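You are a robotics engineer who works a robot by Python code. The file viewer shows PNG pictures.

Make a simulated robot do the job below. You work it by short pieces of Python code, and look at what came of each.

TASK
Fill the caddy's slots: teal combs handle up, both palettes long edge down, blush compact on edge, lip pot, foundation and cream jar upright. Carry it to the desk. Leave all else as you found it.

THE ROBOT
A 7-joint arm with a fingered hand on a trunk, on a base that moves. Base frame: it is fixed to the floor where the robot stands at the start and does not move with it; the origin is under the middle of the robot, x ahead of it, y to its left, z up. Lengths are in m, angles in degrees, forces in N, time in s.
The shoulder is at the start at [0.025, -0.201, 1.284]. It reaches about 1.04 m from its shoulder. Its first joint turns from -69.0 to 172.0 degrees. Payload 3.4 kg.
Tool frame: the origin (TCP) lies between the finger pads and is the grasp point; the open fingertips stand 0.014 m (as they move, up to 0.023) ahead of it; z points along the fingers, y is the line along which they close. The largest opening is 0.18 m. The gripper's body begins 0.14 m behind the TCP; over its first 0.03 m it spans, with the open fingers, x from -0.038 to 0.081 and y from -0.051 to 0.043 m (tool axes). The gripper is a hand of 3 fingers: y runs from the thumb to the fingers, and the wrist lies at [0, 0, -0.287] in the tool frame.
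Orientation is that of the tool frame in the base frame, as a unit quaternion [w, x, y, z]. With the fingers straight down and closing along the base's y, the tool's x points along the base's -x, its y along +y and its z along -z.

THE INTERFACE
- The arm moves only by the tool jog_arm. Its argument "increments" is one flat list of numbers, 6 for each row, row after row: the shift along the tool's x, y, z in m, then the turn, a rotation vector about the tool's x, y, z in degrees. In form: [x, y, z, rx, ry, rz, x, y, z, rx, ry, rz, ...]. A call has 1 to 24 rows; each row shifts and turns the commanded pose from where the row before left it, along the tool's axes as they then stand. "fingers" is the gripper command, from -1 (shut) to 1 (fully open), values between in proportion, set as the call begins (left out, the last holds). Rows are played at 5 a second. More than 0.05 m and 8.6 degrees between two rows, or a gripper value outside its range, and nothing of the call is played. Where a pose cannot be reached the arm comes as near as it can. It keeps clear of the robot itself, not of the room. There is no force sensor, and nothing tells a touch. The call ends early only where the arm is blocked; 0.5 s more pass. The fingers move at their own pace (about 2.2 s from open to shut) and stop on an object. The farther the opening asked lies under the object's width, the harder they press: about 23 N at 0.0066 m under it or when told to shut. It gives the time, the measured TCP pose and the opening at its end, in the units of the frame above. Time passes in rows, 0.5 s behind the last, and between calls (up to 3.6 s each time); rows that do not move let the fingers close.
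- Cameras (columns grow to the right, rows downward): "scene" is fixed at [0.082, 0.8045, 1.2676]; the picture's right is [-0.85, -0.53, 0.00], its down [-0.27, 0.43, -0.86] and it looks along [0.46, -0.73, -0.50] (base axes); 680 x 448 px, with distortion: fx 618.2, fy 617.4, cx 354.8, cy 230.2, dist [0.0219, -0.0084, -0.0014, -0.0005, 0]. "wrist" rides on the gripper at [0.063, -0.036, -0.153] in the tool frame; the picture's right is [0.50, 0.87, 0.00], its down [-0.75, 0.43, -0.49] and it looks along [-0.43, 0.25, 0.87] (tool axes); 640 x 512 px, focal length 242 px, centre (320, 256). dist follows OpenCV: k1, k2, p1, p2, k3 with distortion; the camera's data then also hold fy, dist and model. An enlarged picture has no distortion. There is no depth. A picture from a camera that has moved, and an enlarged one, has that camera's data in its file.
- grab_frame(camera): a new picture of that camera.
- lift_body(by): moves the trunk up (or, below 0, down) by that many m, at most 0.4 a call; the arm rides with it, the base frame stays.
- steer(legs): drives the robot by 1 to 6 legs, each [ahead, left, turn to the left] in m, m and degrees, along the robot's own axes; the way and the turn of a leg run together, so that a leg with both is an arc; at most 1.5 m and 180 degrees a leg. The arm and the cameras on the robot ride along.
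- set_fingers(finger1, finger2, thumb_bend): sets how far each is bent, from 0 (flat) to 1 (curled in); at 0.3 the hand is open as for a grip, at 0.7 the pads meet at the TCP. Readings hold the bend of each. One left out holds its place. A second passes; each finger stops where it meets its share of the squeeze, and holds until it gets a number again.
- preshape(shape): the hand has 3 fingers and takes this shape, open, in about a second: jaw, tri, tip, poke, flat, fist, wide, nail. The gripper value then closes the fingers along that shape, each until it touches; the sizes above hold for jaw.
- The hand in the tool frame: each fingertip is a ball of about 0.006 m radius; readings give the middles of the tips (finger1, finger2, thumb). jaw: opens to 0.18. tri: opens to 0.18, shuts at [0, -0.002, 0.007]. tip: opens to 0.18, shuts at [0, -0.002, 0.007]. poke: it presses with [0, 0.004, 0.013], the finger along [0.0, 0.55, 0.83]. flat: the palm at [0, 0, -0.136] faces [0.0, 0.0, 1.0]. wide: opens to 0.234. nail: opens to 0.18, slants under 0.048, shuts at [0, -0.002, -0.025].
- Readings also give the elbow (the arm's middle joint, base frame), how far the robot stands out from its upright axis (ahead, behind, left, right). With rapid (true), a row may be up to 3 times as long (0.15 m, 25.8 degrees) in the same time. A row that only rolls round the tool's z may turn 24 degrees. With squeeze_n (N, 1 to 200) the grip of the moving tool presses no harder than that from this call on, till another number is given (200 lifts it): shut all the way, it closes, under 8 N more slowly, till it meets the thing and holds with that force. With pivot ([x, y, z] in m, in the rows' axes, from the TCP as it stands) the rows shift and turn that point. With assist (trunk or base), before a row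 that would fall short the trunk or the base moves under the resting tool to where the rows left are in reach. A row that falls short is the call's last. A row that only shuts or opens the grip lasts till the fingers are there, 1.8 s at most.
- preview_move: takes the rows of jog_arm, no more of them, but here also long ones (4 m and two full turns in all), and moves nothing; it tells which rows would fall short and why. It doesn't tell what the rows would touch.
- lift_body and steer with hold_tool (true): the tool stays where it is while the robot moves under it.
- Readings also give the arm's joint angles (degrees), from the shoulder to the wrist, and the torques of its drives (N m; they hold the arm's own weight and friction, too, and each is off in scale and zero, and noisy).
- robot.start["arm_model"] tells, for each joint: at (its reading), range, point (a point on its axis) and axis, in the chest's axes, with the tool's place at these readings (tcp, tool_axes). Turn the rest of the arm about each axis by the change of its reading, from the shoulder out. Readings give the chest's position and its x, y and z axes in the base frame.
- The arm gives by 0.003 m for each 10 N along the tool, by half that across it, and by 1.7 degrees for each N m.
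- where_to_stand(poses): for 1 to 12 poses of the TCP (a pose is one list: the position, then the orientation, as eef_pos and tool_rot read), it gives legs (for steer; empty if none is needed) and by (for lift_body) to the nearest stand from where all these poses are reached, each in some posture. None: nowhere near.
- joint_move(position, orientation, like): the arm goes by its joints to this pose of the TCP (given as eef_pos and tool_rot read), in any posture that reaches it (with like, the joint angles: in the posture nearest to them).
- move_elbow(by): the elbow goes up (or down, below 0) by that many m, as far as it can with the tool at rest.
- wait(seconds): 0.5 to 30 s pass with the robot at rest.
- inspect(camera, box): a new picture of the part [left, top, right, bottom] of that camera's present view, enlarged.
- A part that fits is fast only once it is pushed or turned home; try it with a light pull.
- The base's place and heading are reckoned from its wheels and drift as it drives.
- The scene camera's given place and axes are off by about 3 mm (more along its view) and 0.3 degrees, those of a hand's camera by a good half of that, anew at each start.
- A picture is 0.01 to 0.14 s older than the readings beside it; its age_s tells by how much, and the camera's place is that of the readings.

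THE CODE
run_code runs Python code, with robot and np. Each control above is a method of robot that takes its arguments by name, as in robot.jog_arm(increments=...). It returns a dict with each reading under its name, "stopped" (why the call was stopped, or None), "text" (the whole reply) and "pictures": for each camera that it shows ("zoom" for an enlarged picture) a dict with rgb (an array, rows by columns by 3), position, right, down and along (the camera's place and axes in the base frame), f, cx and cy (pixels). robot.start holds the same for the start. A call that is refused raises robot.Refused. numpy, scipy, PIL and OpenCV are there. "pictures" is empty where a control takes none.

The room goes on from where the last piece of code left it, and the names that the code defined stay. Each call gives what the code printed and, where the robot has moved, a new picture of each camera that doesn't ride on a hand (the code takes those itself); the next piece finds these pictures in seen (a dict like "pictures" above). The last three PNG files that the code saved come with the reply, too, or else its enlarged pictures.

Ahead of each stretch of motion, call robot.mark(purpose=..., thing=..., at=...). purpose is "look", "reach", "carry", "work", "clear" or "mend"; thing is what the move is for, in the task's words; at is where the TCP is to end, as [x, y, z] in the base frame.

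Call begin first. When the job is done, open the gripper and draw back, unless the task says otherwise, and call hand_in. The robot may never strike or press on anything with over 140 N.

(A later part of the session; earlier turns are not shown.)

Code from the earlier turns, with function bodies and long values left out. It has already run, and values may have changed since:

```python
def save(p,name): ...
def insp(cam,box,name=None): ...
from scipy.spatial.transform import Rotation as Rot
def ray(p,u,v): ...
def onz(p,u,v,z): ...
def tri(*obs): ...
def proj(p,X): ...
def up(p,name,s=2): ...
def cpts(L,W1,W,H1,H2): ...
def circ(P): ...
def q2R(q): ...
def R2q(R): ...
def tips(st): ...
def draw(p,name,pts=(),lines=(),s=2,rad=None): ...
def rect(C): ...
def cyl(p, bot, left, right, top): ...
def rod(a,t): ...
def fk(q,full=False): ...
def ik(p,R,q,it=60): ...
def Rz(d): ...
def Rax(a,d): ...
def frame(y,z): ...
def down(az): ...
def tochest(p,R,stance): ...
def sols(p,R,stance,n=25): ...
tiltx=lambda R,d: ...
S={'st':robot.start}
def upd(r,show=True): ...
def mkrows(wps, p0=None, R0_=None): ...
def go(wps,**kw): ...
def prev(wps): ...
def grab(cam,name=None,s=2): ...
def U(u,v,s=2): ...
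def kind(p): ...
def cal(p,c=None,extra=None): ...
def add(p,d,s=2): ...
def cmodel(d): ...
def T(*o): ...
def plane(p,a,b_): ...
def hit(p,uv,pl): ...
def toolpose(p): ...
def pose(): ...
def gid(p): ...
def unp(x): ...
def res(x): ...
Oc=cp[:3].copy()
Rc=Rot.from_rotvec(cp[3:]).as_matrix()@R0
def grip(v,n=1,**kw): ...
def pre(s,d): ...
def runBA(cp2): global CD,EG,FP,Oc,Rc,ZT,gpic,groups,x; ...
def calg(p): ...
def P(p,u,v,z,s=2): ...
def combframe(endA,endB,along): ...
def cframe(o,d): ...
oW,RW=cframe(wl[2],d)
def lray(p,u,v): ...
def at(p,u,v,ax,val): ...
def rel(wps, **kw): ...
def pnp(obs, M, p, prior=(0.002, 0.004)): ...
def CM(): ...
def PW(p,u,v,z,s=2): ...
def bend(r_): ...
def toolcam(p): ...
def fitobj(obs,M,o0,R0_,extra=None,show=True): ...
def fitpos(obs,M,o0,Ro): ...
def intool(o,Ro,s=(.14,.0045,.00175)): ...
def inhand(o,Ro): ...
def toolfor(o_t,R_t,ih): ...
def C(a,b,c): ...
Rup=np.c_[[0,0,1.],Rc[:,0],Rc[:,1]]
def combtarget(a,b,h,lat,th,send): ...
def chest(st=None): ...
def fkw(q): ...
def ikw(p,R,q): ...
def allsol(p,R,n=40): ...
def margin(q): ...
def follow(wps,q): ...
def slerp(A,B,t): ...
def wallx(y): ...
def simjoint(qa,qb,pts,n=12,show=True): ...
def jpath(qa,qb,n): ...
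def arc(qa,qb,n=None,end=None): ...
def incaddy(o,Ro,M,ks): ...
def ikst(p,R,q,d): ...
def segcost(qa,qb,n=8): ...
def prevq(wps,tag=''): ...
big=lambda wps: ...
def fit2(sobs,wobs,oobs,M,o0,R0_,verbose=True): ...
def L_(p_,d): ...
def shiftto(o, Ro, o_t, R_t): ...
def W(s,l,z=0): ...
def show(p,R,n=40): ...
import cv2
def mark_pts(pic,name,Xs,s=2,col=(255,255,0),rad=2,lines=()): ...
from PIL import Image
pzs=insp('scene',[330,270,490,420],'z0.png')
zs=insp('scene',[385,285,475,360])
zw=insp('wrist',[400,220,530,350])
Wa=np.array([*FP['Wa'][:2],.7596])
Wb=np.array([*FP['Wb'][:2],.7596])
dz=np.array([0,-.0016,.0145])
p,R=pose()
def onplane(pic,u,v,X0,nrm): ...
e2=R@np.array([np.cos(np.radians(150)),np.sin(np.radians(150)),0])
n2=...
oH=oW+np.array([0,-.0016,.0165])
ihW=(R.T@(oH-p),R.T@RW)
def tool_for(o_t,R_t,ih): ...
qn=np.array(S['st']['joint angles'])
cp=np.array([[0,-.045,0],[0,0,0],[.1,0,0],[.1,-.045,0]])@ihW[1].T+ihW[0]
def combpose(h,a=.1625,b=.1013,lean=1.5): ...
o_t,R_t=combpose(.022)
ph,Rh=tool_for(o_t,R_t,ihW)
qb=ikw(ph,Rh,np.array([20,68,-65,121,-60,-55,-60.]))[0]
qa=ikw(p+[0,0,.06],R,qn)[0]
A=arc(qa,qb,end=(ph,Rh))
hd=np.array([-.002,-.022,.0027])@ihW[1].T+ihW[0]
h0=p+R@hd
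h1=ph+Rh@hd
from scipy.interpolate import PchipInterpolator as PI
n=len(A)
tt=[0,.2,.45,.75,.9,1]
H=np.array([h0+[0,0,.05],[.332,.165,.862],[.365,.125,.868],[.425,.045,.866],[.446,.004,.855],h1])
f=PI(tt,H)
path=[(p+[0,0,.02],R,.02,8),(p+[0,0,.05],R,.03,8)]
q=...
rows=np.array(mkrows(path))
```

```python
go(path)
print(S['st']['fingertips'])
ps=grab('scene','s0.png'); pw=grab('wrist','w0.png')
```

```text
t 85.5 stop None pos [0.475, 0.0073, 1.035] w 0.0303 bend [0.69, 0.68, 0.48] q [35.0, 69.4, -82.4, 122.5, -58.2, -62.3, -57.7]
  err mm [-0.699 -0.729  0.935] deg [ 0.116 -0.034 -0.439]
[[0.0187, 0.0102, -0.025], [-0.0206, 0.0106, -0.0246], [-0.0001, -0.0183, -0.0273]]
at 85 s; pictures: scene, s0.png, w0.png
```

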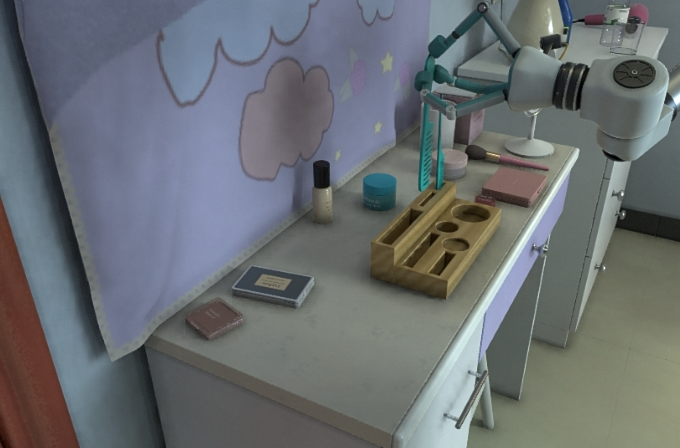

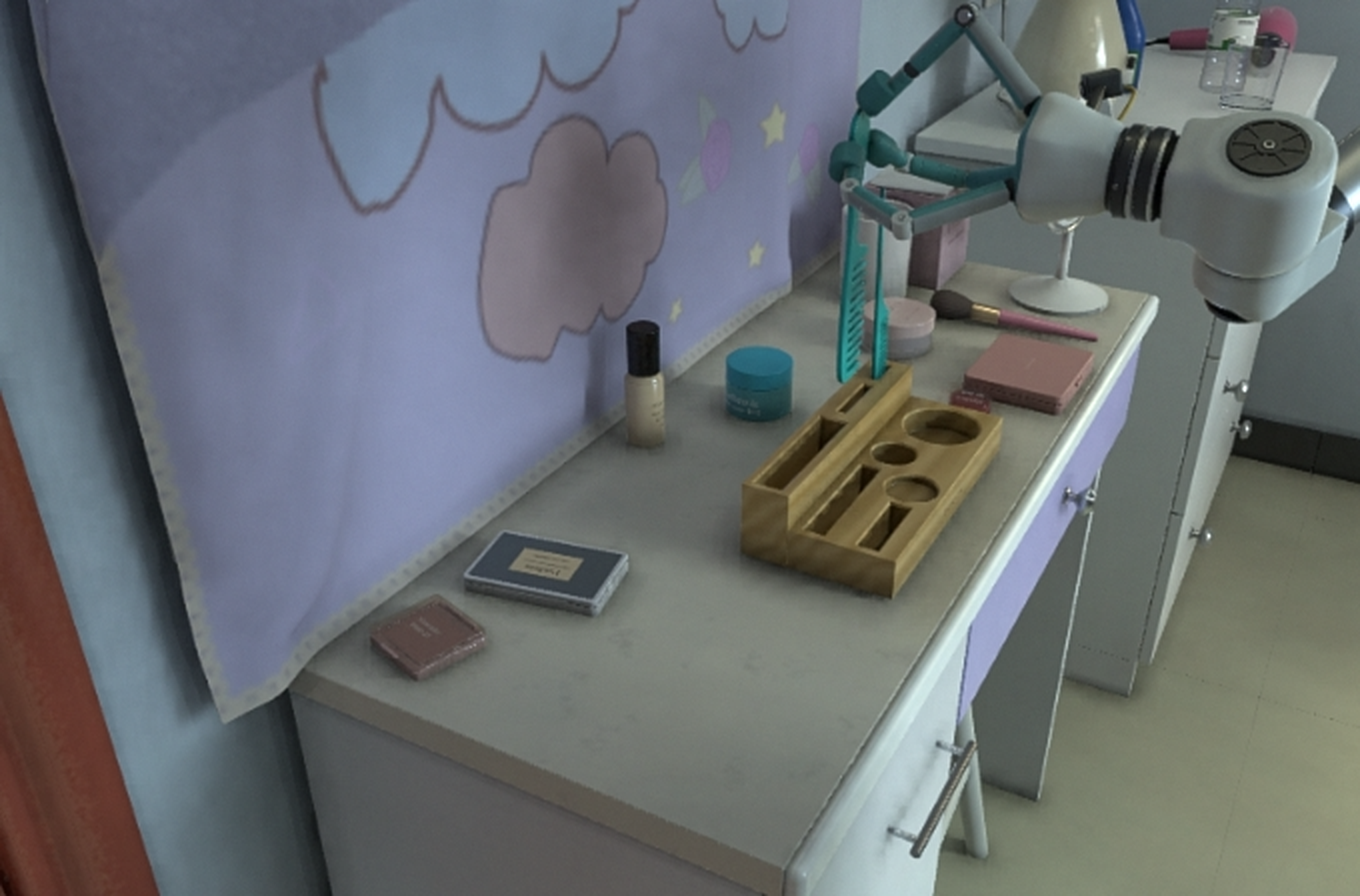

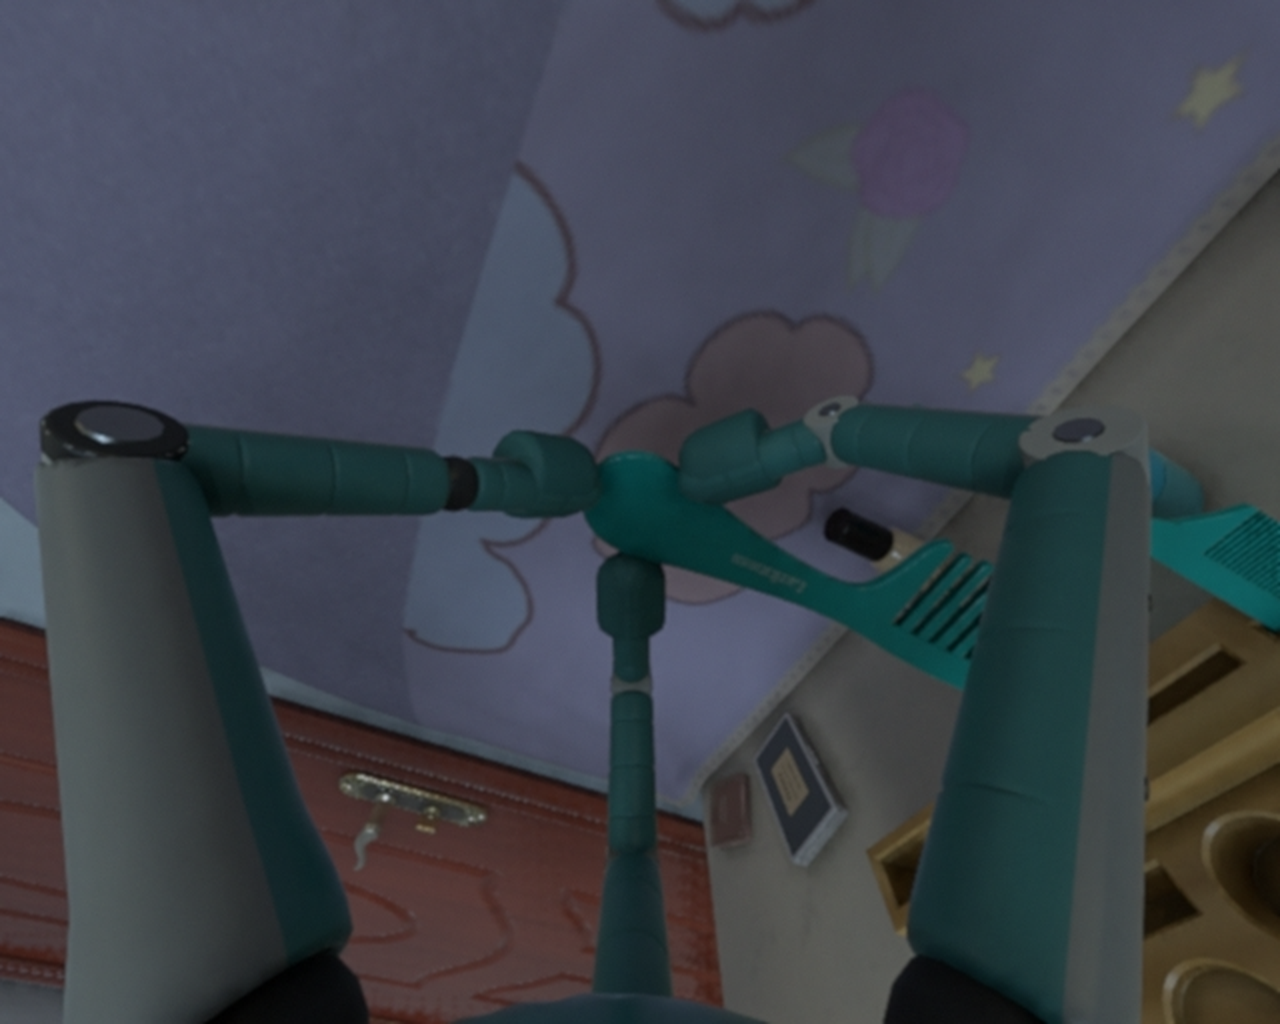

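```python
zs1=insp('scene',[385,150,475,212]); zs2=insp('scene',[380,95,480,161]); zw1=insp('wrist',[350,240,510,360]); zw2=insp('wrist',[540,280,640,400])
p,R=pose()
oc,Rcb=p+R@ihW[0],R@ihW[1]
mWa=RW.T@(Wa-oW); mWb=RW.T@(Wb-oW); print(mWa,mWb)
M=CM()
c1=[C(*M[k]) if False else M[k] for k in ('c1_nf','c1_nb','c1_fb','c1_ff','c1_nf')]
print(c1)
pr=[oc+Rcb@mWa,oc+Rcb@mWb]
mark_pts(zs1,'z0.png',pr,lines=[c1]); mark_pts(zs2,'z1.png',pr); mark_pts(zw1,'z2.png',pr)
```

```text
[ 0.092 -0.033  0.   ] [ 0.004 -0.031  0.   ]
[array([0.446, 0.017, 0.817]), array([0.456, 0.017, 0.817]), array([ 0.459, -0.039,  0.817]), array([ 0.449, -0.04 ,  0.817]), array([0.446, 0.017, 0.817])]
at 85 s; pictures: z0.png, z1.png, z2.png
```

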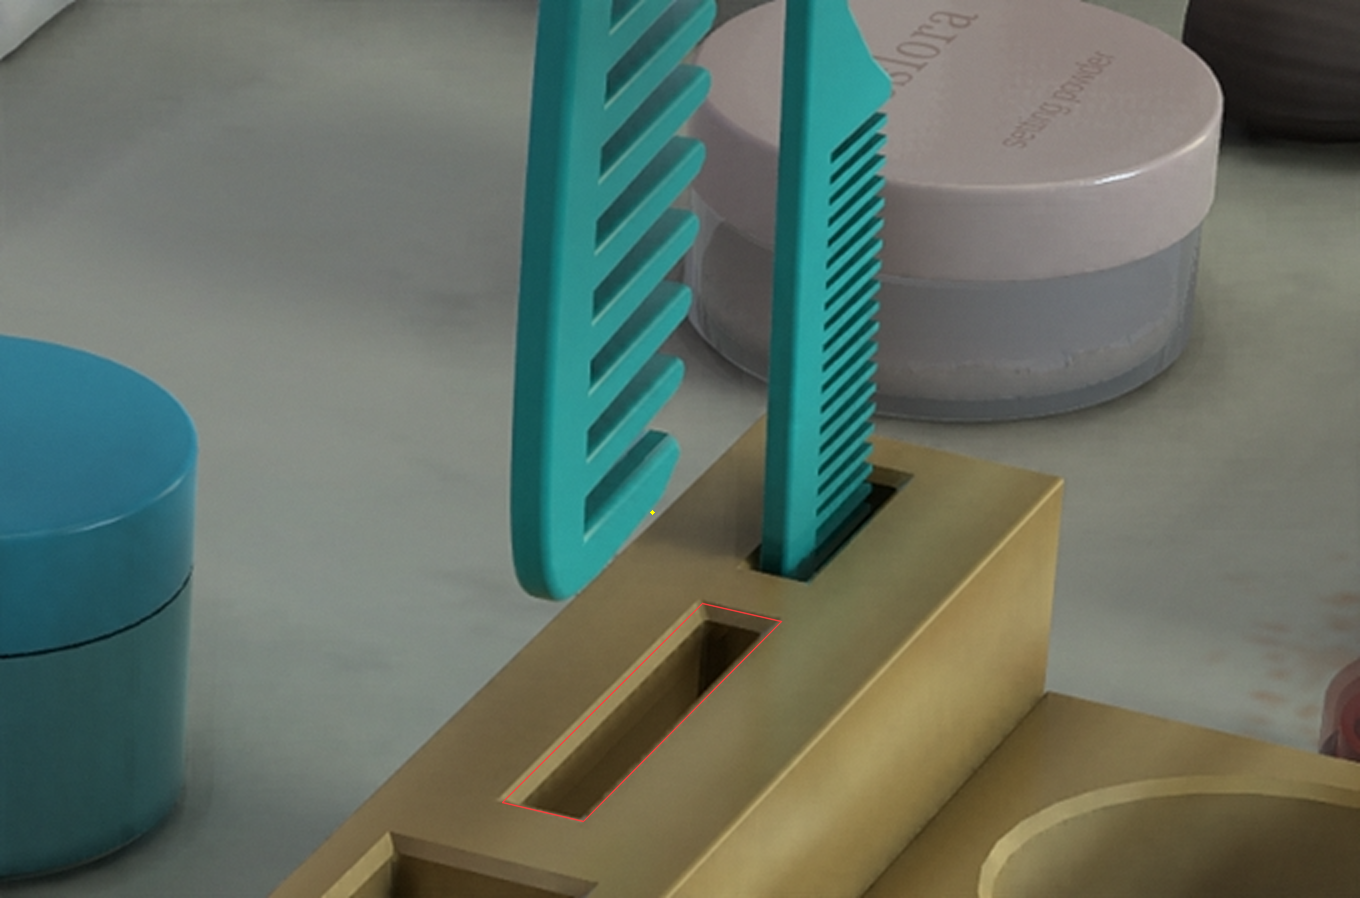

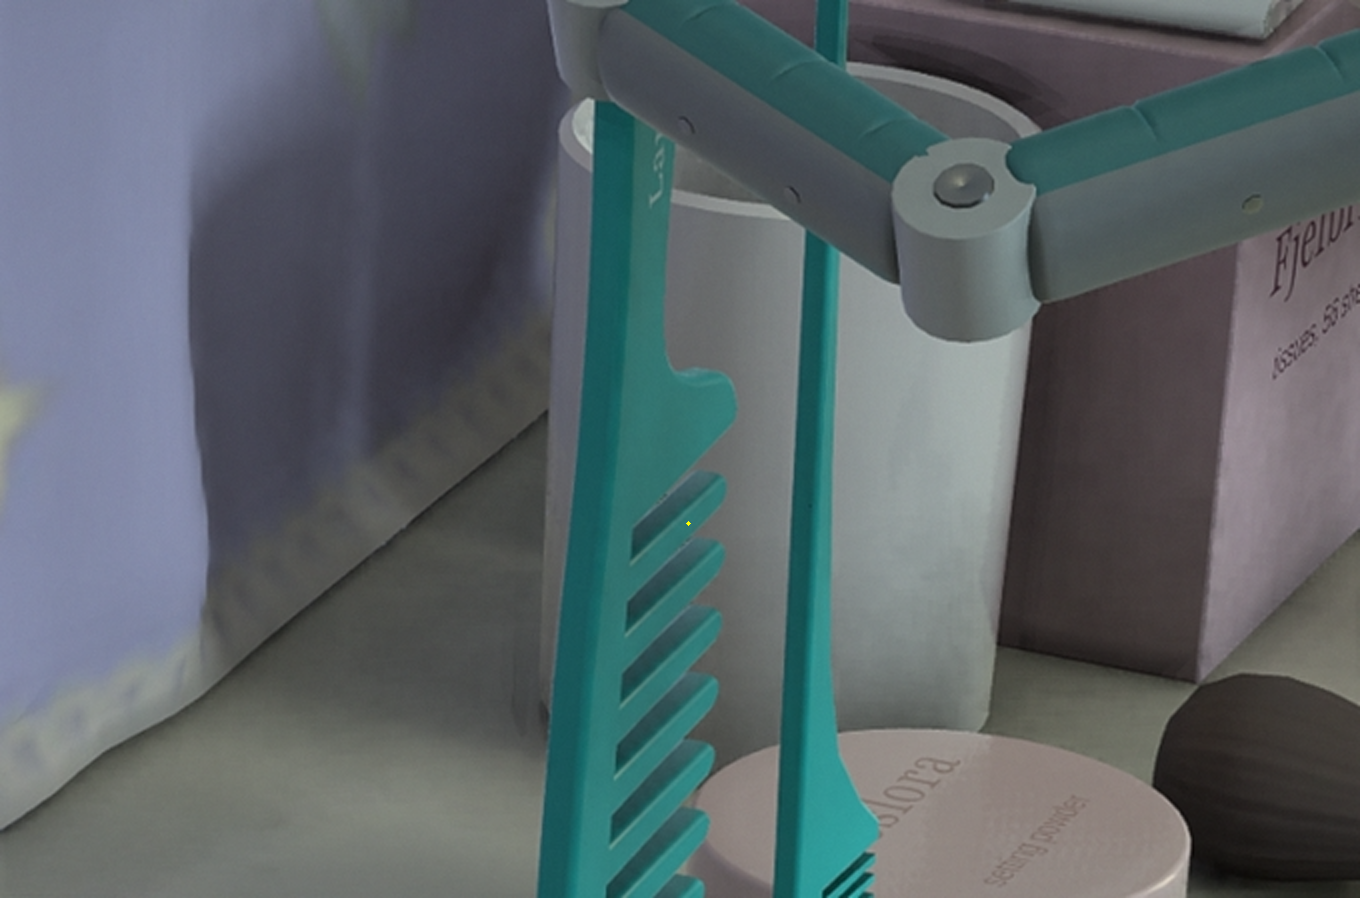

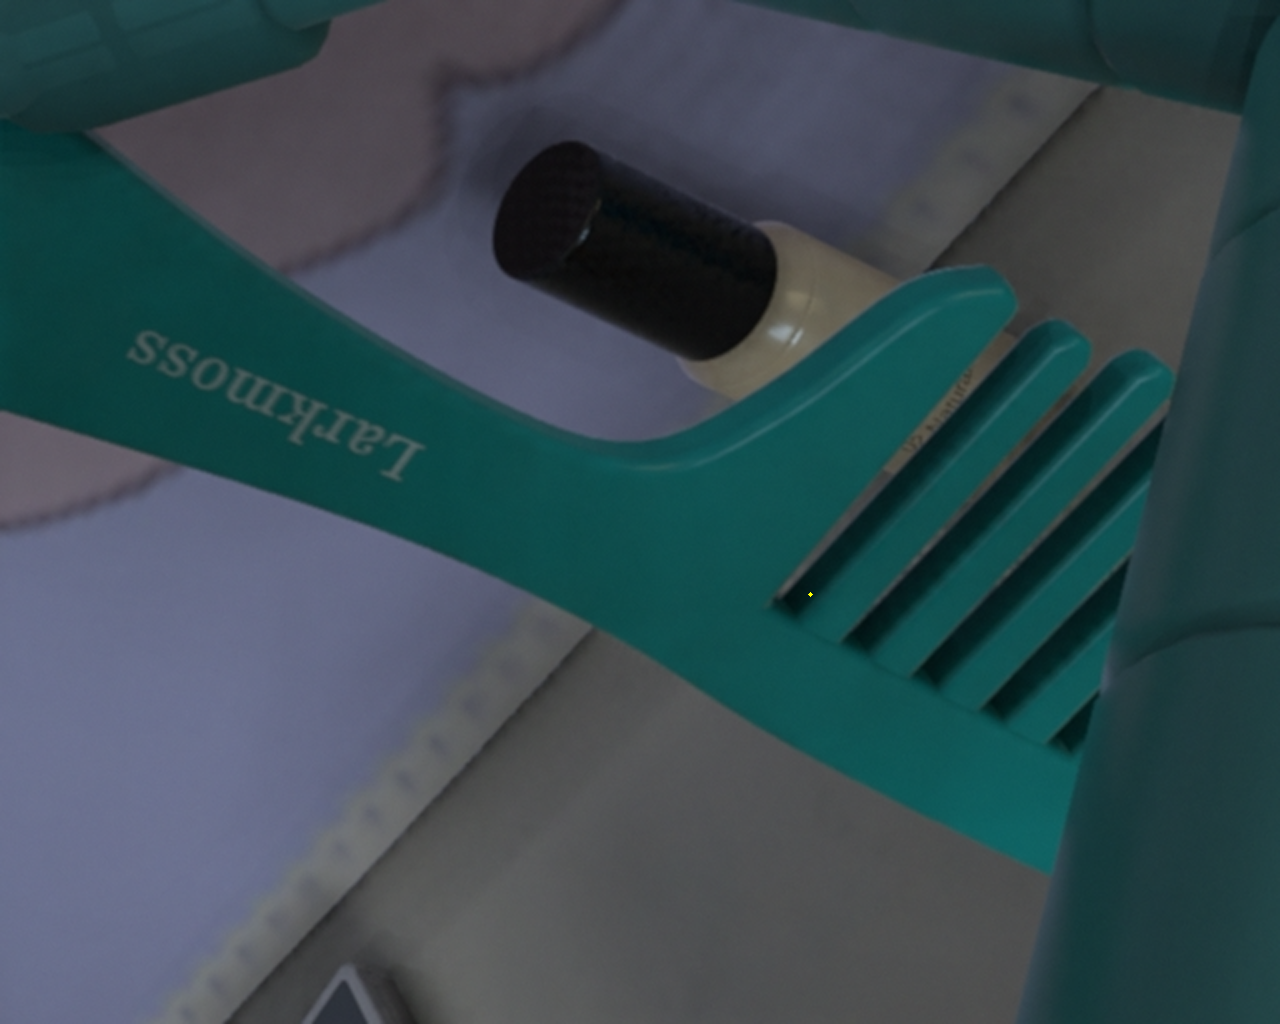

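```python
from scipy.optimize import least_squares
def px(u,v,s=2): return np.array([(u+.5)/s-.5,(v+.5)/s-.5])
def campert(pc,e):
    Rm=np.c_[pc['right'],pc['down'],pc['along']]
    Rm2=Rot.from_rotvec(e[3:]).as_matrix()@Rm
    q=dict(pc); q['position']=np.array(pc['position'])+e[:3]; q['right'],q['down'],q['along']=Rm2.T
    return q
def fitrel(oobs,cobs,Mo,o0,R0,free=(),prior=None,show=True):
    """oobs,cobs: lists of (pic,{name:(u,v)}) in 2x pictures; free: names of model points whose x,y are fitted too"""
    Mc=CM(); cams={}
    def cc(pic):
        if id(pic) not in cams: cams[id(pic)]=cal(pic)
        return cams[id(pic)]
    def unpack(x):
        o=o0+x[:3]; Rr=Rot.from_rotvec(x[3:6]).as_matrix()@R0
        Mx=dict(Mo)
        for i,k in enumerate(free): Mx[k]=np.array(Mo[k])+np.r_[x[18+2*i:20+2*i],0]
        return o,Rr,{'s':x[6:12],'w':x[12:18]},Mx
    def res(x,pr=False):
        o,Rr,E,Mx=unpack(x); r=[]
        for obs,isobj in ((oobs,1),(cobs,0)):
            for pic,d in obs:
                pc=campert(cc(pic),E[kind(pic)])
                for k,uv in d.items():
                    X=o+Rr@Mx[k] if isobj else Mc[k]
                    dist=(X-pc['position'])@pc['along']
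                    e=(proj(pc,X)[0]-px(*uv))*dist/pc['f']/.0003
                    if pr: print(kind(pic),k,np.round(e*.3,2))
                    r+=list(e)
        r+=list(x[6:9]/.001)+list(x[9:12]/.002)+list(x[12:15]/.0012)+list(x[15:18]/.005)
        r+=list(x[:3]/.02)+list(x[3:6]/.1)+list(x[18:]/.004)
        if prior: r+=list(prior(o,Rr))
        return np.array(r)
    s=least_squares(res,np.zeros(18+2*len(free)),x_scale=.001)
    if show: res(s.x,True)
    o,Rr,E,Mx=unpack(s.x)
    if show: print('cam corr',E['s']*1000,E['w']*1000)
    return o,Rr,Mx,E
def loc(X): return (np.array(X)-Oc)@Rc
mark_pts(zw2,'z0.png',[M[k] for k in M],lines=[c1])
zw3=insp('wrist',[410,380,490,480]); mark_pts(zw3,'z1.png',[M[k] for k in M])
```

```text
at 85 s; pictures: z0.png, z1.png
```

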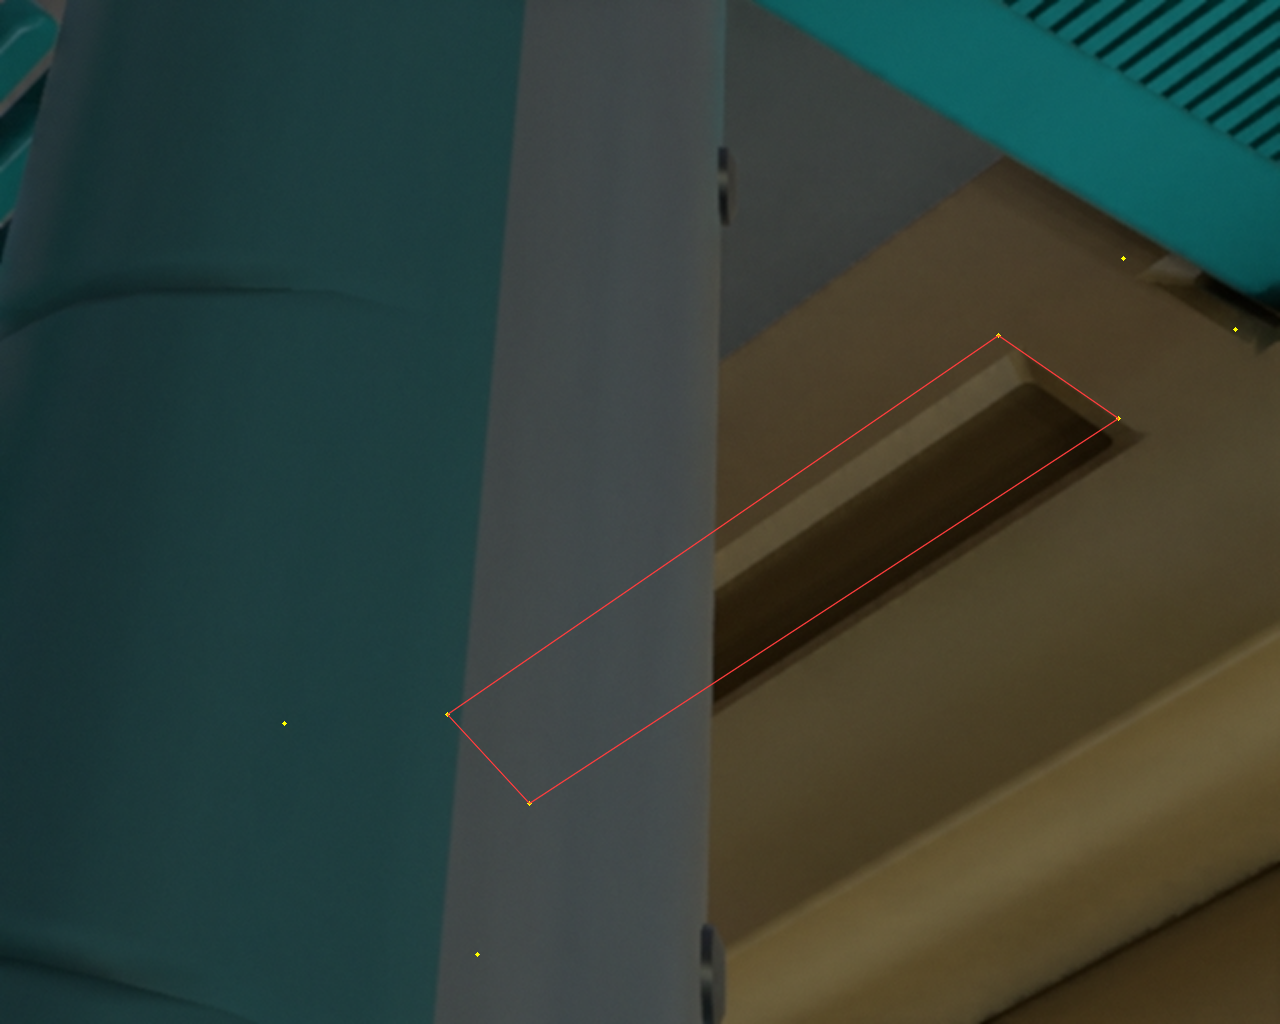

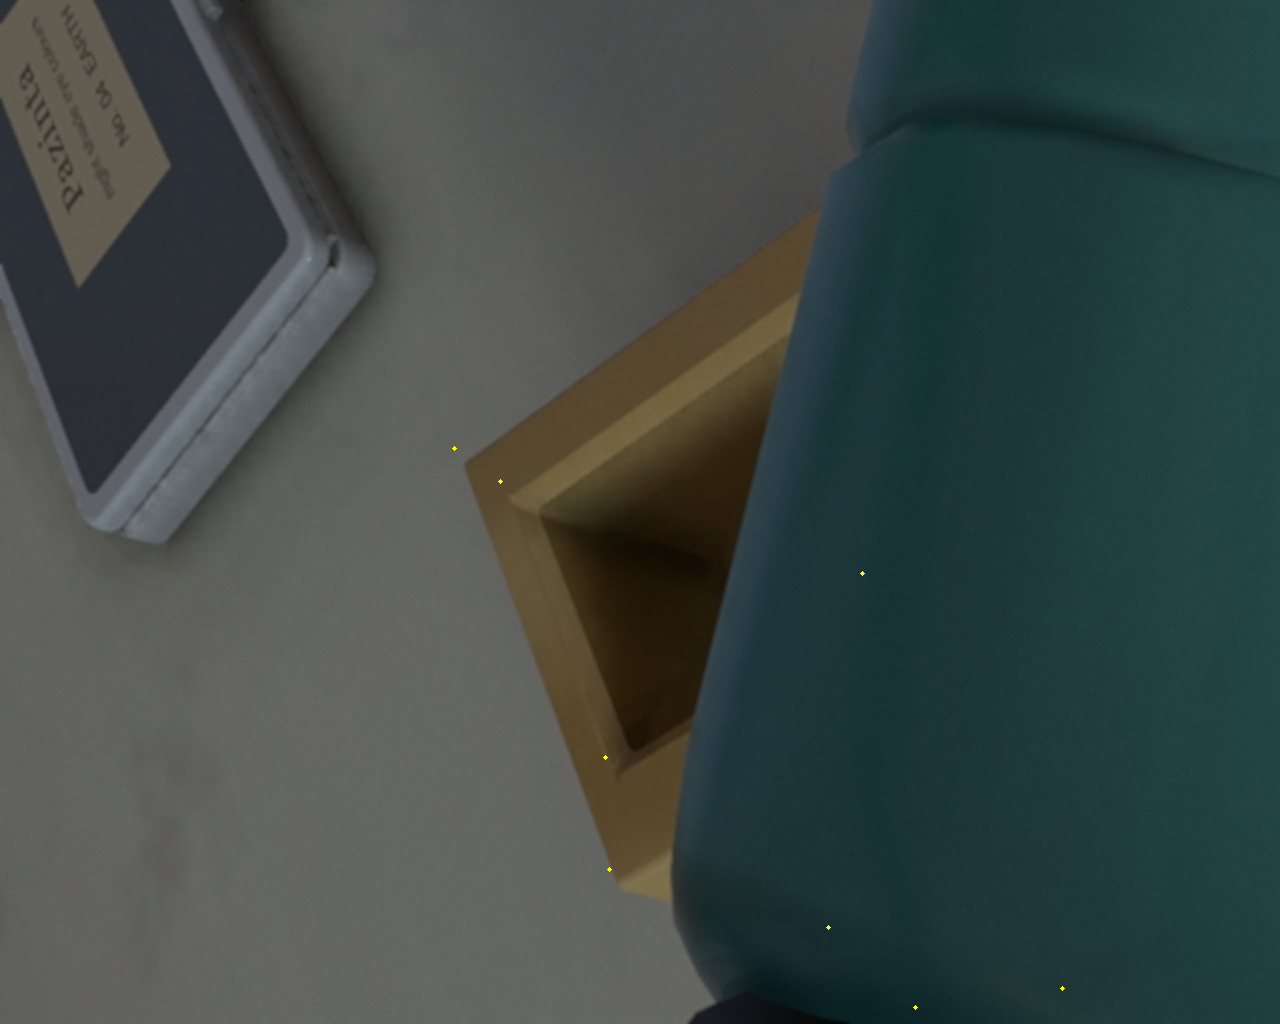

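```python
MW={'Wa':mWa,'Wb':mWb,'L':np.array([.135,-.032,.0004]),'T1':np.array([.093,-.001,.0004]),'T2':np.array([.004,-.001,.0004])}
o1,R1,MW2,E=fitrel([(zs,{'Wa':(549,582),'Wb':(950,167),'L':(343,772),'T1':(272,486),'T2':(716,70)}),(zw,{'Wa':(516,696),'L':(168,545),'T1':(764,385)})],[],MW,oH,RW,free=('L','T1','T2'),prior=lambda o,R_:[(R_[:,1]@[0,0,1])/.02])
print({k:v*1000 for k,v in MW2.items()}); print((o1-oW)*1000, np.degrees(Rot.from_matrix(R1@RW.T).as_rotvec()))
cob=[(zw2,{'c1_fb':(1017,351),'c1_ff':(1146,436),'c2_nb':(1141,276),'c2_nf':(1260,350)}),(zw3,{'nb2':(465,465),'bk_nb':(509,497),'bk_nf':(618,774),'nm2':(620,886)}),
     (zs1,{'c1_nb':(498,800),'c1_nf':(584,822),'c1_fb':(699,601),'c1_ff':(781,621),'c2_nb':(741,566),'c2_nf':(808,582),'c2_ff':(912,475),'fm2':(1064,478),'bk_fb':(391,832),'bk_ff':(598,883)})]
oob=[(zs1,{'Wb':(583,541),'T2':(672,436)}),(zs2,{'Wa':(634,531),'L':(661,196),'T1':(735,420)}),(zw1,{'Wa':(770,606),'L':(425,447),'T1':(1017,312)})]
o2,R2,_,E=fitrel(oob,cob,MW2,oc,Rcb)
for nm,X in (('end spine',[-.002,-.045,.0027]),('end teeth',[-.002,.001,.0027]),('mid spine',[.055,-.045,.0027]),('mid teeth',[.055,.001,.0027]),('grip',[.192,-.033,.0027])):
    print(nm,np.round(loc(o2+R2@np.array(X))*1000,1),np.round(loc(oc+Rcb@np.array(X))*1000,1))
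print(Rc.T@R2)
```

```text
s Wa [-0.03  0.22]
s Wb [-0.03  0.06]
s L [ 0.22 -0.04]
s T1 [-0.19 -0.25]
s T2 [0.   0.02]
w Wa [0.21 0.09]
w L [-0.09 -0.29]
w T1 [-0.11  0.22]
cam corr [ 0.2    0.144 -0.107  0.831 -0.569  0.787] [-0.293 -0.215  0.151 -2.859  0.622 -1.63 ]
{'Wa': array([ 92.325, -32.555,   0.4  ]), 'Wb': array([  4.354, -30.572,   0.4  ]), 'L': array([129.089, -31.455,   0.4  ]), 'T1': array([94.836,  0.364,  0.4  ]), 'T2': array([2.744, 0.575, 0.4  ])}
[ 1.569  0.442 17.229] [-0.492  1.806  0.648]
s Wb [-0.22 -0.91]
s T2 [0.4  0.56]
s Wa [ 0.04 -0.27]
s L [0.03 0.69]
s T1 [-0.1 -0.2]
w Wa [-0.41  0.41]
w L [ 0.91 -0.23]
w T1 [-0.47 -0.07]
w c1_fb [0.2  0.04]
w c1_ff [-0.4 -0. ]
w c2_nb [ 0.39 -0.07]
w c2_nf [-0.05 -0.25]
w nb2 [-0.1  -0.16]
w bk_nb [ 0.15 -0.04]
w bk_nf [-0.21  0.13]
w nm2 [0.01 0.18]
s c1_nb [0.31 0.02]
s c1_nf [-0.22 -0.22]
s c1_fb [0.17 0.02]
s c1_ff [-0.23 -0.19]
s c2_nb [-0.14  0.19]
s c2_nf [-0.05  0.13]
s c2_ff [ 0.24 -0.01]
s fm2 [ 0.02 -0.01]
s bk_fb [-0.32  0.05]
s bk_ff [0.08 0.15]
cam corr [ 0.289 -0.304 -0.199  0.344 -0.376 -0.597] [ 1.014 -0.64   0.295  1.457 -2.363  1.471]
end spine [131.  104.4  82.4] [139.6 100.7  82. ]
end teeth [176.9 107.1  81.5] [185.6 100.4  83.1]
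mid spine [132.1 104.2 139.4] [138.3 100.7 139. ]
mid teeth [178.  106.9 138.4] [184.2 100.4 140.1]
grip [146.9 104.6 276.1] [146.9 100.6 276.3]
[[ 0.02   0.998 -0.059]
 [-0.002  0.059  0.998]
 [ 1.    -0.02   0.004]]
at 85 s; pictures: none, as the robot has not moved
```

```python
def rectify(pic,o,Ro,xr,yr,z=0,res=.00012,E=None):
    pc=cal(pic)
    if E is not None: pc=campert(pc,E[kind(pic)])
    xs=np.arange(xr[0],xr[1],res); ys=np.arange(yr[0],yr[1],res)
    G=np.stack(np.meshgrid(xs,ys),-1).reshape(-1,2)
    X=o+np.c_[G,np.full(len(G),z)]@Ro.T
    uv=proj(pc,X).reshape(len(ys),len(xs),2).astype(np.float32)
    return cv2.remap(pic['rgb'],uv[...,0],uv[...,1],cv2.INTER_CUBIC)
def gridded(img,xr,yr,res,step=.01):
    img=img.copy()
    for x in np.arange(np.ceil(xr[0]/step)*step,xr[1],step): 
        u=int(round((x-xr[0])/res)); img[::4,min(u,img.shape[1]-1)]=(255,255,0)
    for y in np.arange(np.ceil(yr[0]/step)*step,yr[1],step): 
        v=int(round((y-yr[0])/res)); img[min(v,img.shape[0]-1),::4]=(255,255,0)
    return img
xr=(-.01,.15); yr=(-.05,.006); rs=.00012
ims=[rectify(zs,o1,R1,xr,yr,.0004),np.maximum(rectify(zs1,o2,R2,xr,yr,.0004,E=E),rectify(zs2,o2,R2,xr,yr,.0004,E=E)),np.clip(rectify(zw1,o2,R2,xr,yr,.0004,E=E)*1.5,0,255).astype(np.uint8)]
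Image.fromarray(np.vstack([gridded(i,xr,yr,rs) for i in ims])).save('z0.png')
```

```text
at 85 s; pictures: z0.png
```

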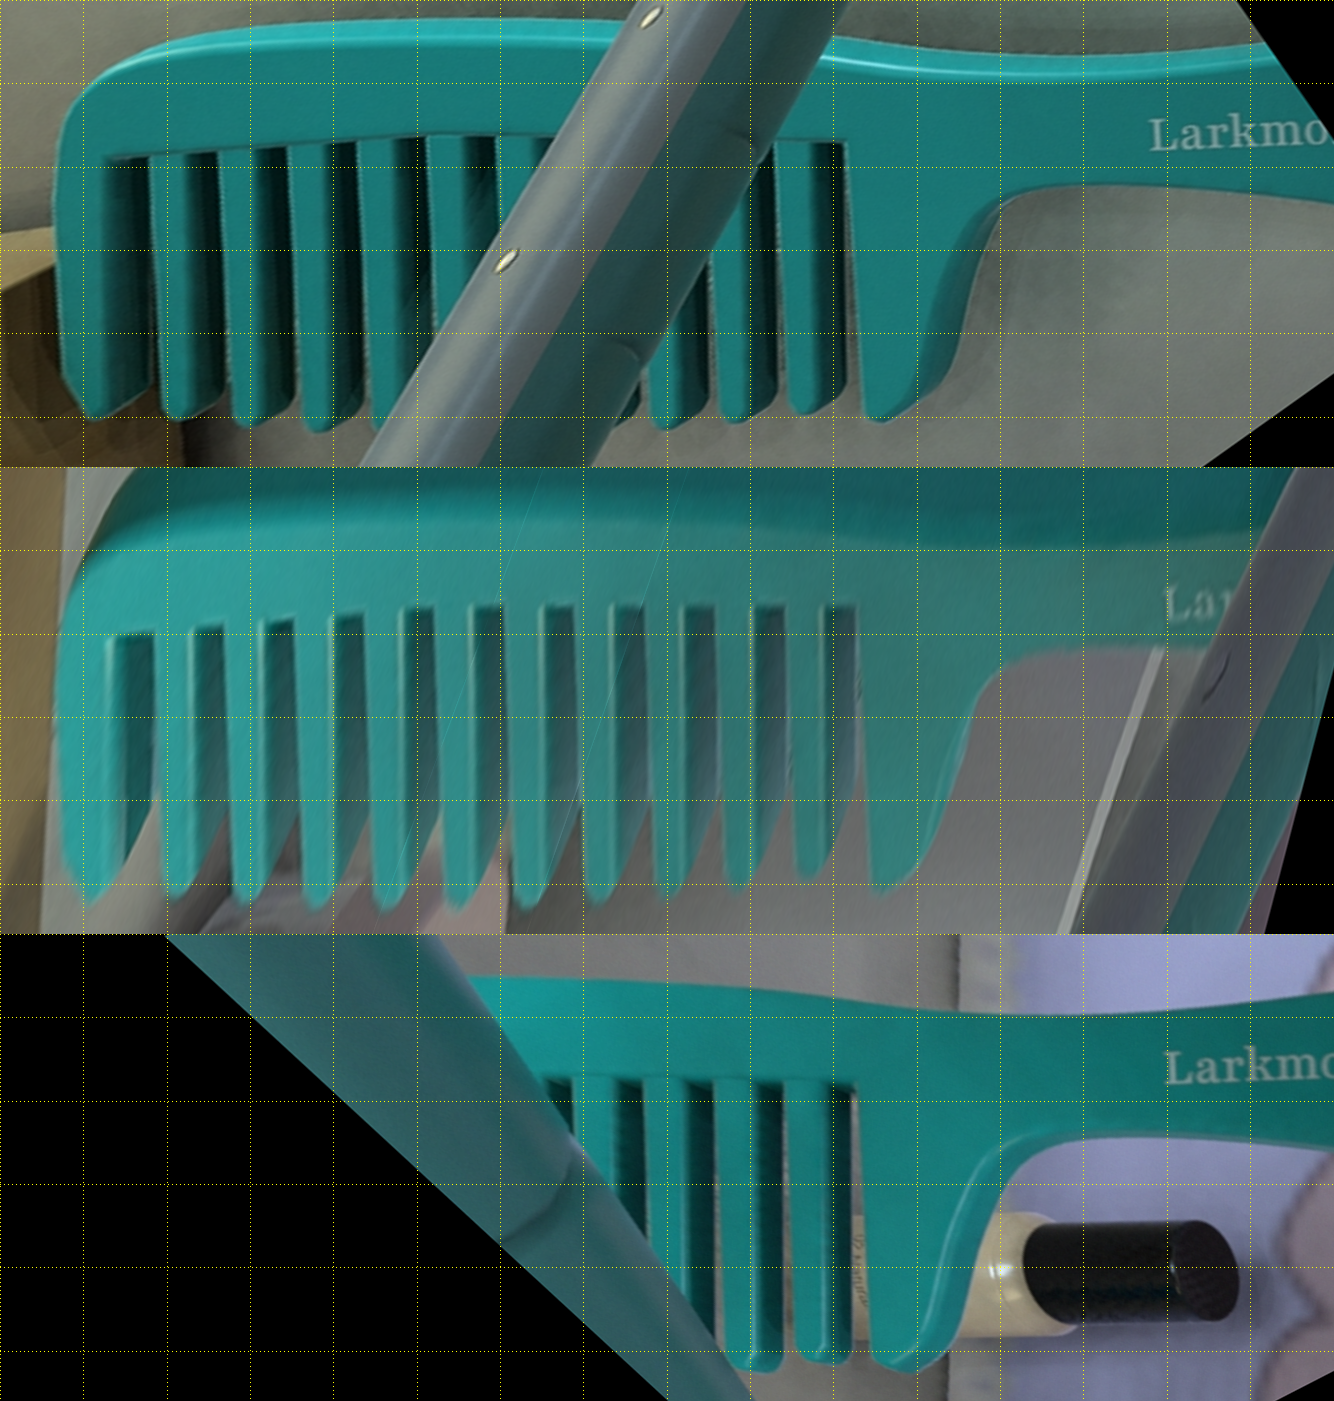

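```python
ctr=np.array([-.003,-.022,.0027])
def combpose(h,a=.1635,b=.1013,lean=1.0):
    Rt=Rot.from_rotvec(Rc[:,1]*np.radians(-lean)).as_matrix()@Rup
    return C(a,b,.0597+h)-Rt@ctr,Rt
def move_obj(o,Ro,o_t,R_t,p=None,R=None):
    if p is None: p,R=pose()
    dR=R_t@Ro.T
    return o_t+dR@(p-o), dR@R
R2b=Rot.from_rotvec([0,0,np.radians(-.4)]).as_matrix()@R2
o2b=(o2+R2@ctr-.0004*Rc[:,1])-R2b@ctr
print(loc(o2b+R2b@ctr)*1000, Rc.T@R2b)
p,R=pose()
ihW=(R.T@(o2b-p),R.T@R2b)
pa_,Ra_=move_obj(o2b,R2b,*combpose(.012),p,R); pb_,Rb_=move_obj(o2b,R2b,*combpose(.004),p,R)
print(p,pa_,pb_,np.degrees(Rot.from_matrix(Rb_@R.T).as_rotvec()))
go([(pa_,Ra_,.007,2),(pb_,Rb_,.005,2)])
zs1=insp('scene',[400,165,460,212]); zw1=insp('wrist',[350,240,510,360]); zw2=insp('wrist',[540,280,640,400]); zs2=insp('scene',[380,105,480,171])
p,R=pose(); oc,Rcb=p+R@ihW[0],R@ihW[1]
pr=[oc+Rcb@MW2[k] for k in MW2]
mark_pts(zs1,'z0.png',pr,lines=[c1]); mark_pts(zw1,'z1.png',pr); mark_pts(zw2,'z2.png',pr,lines=[c1])
```

```text
[153.89  105.316  80.914] [[ 0.02   0.998 -0.052]
 [-0.002  0.052  0.999]
 [ 1.    -0.02   0.004]]
[0.474 0.007 1.034] [0.471 0.003 1.024] [0.471 0.003 1.016] [-2.163  0.015 -2.986]
t 86.7 stop None pos [0.4705, 0.0042, 1.0172] w 0.0303 bend [0.69, 0.68, 0.48] q [33.5, 66.9, -83.0, 120.9, -58.7, -66.2, -60.5]
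  err mm [-0.296 -0.128 -0.995] deg [-0.029 -0.238  0.186]
at 87 s; pictures: scene, z0.png, z1.png, z2.png
```

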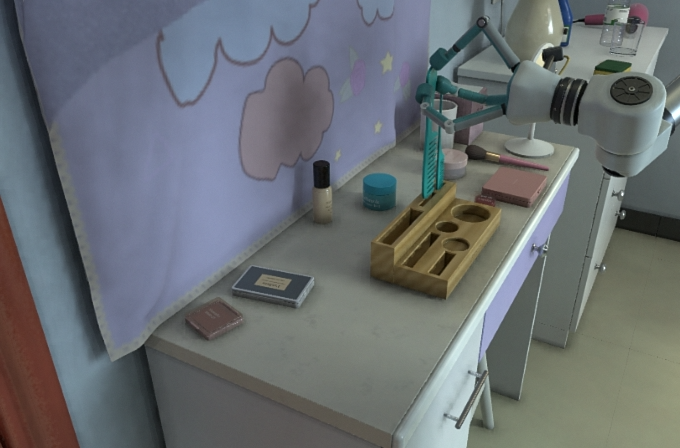

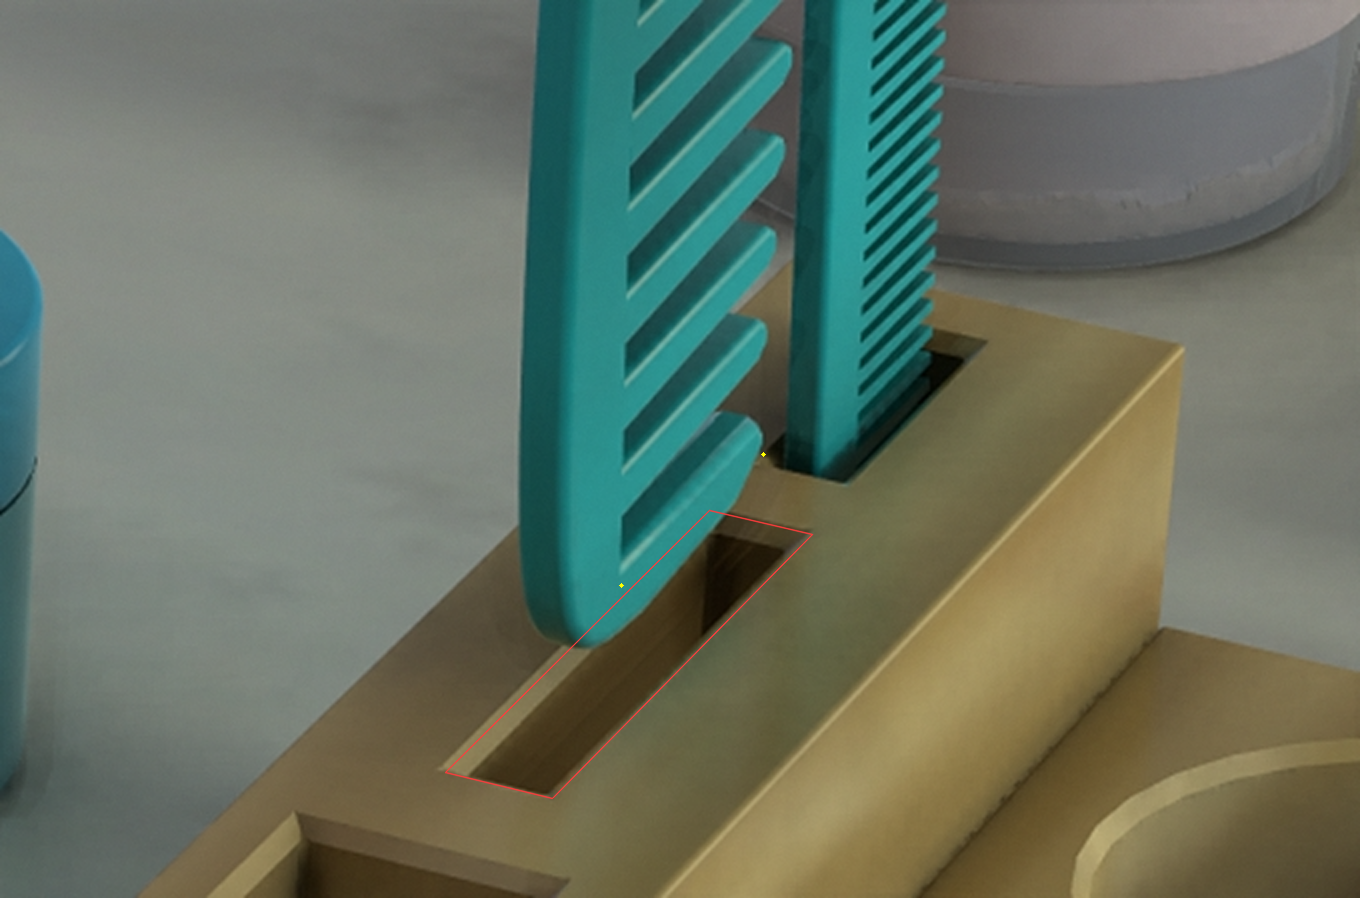

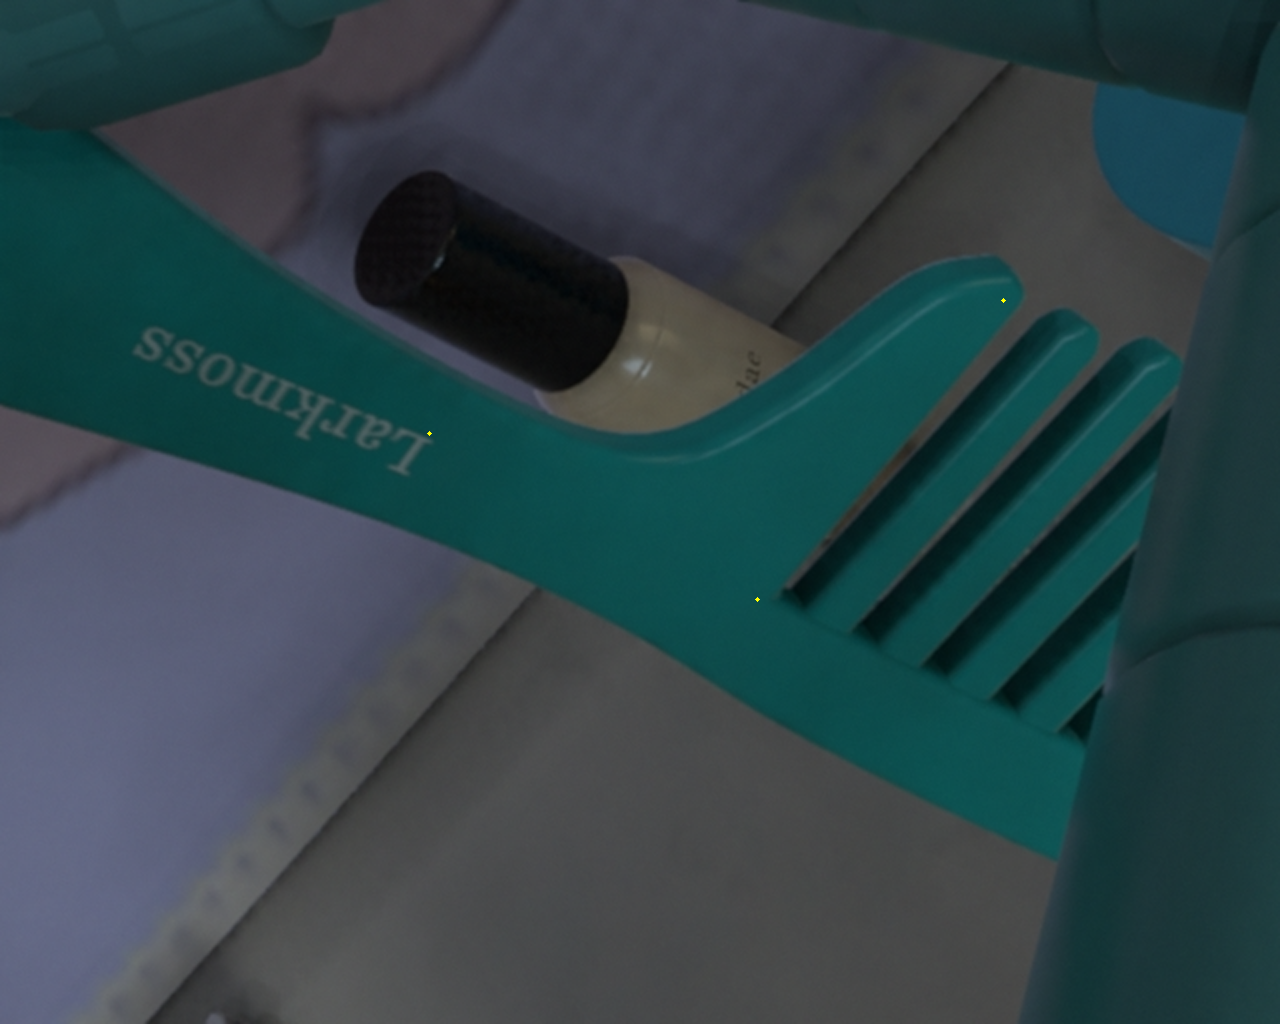

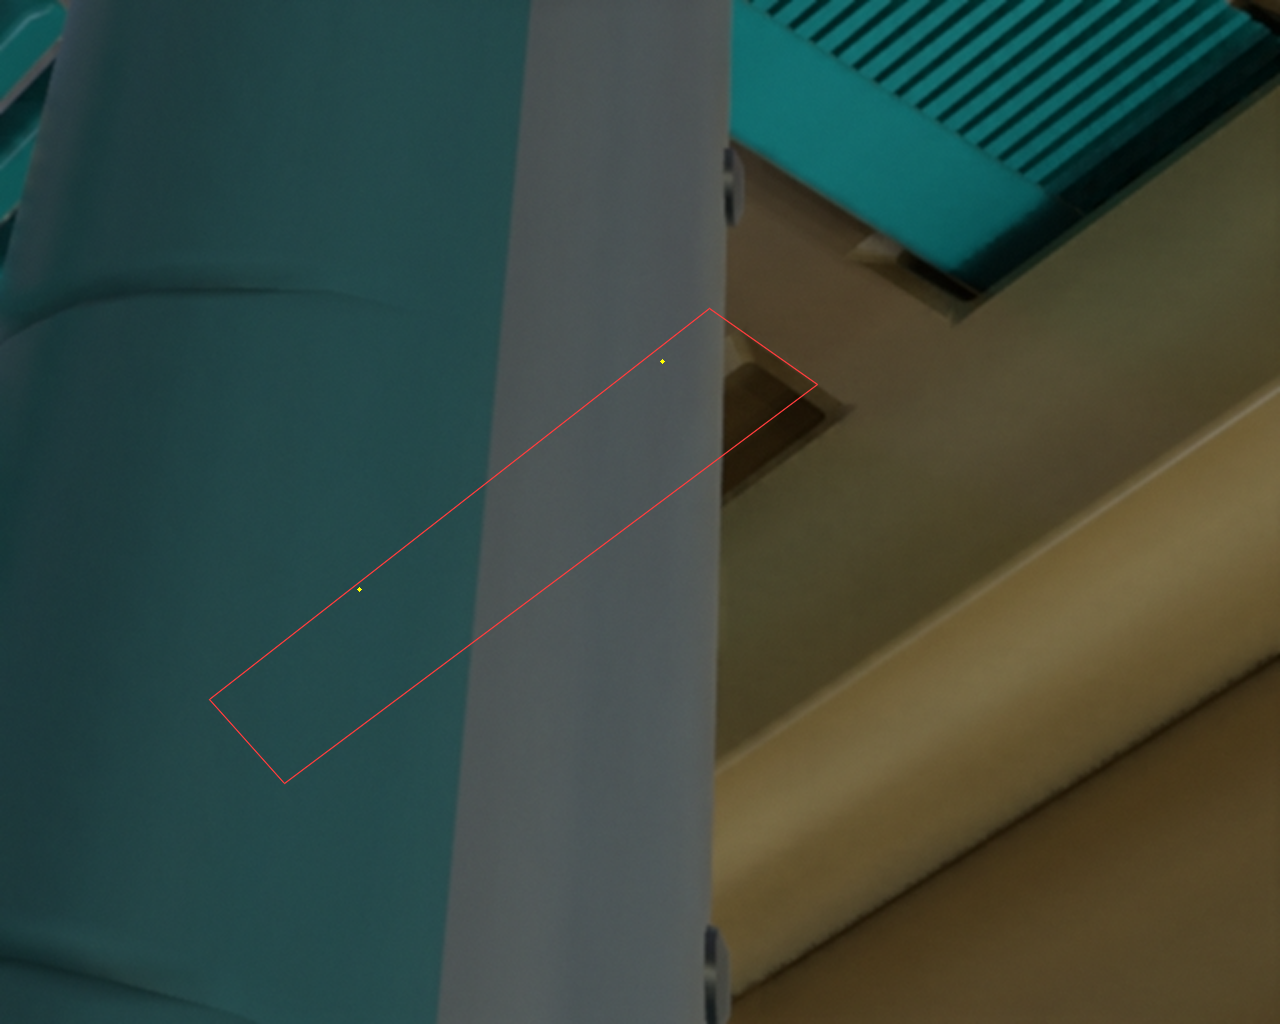

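```python
mark_pts(zs2,'z0.png',pr)
zw3=insp('wrist',[395,380,475,480]); mark_pts(zw3,'z1.png',[M[k] for k in M])
```

```text
at 87 s; pictures: z0.png, z1.png
```

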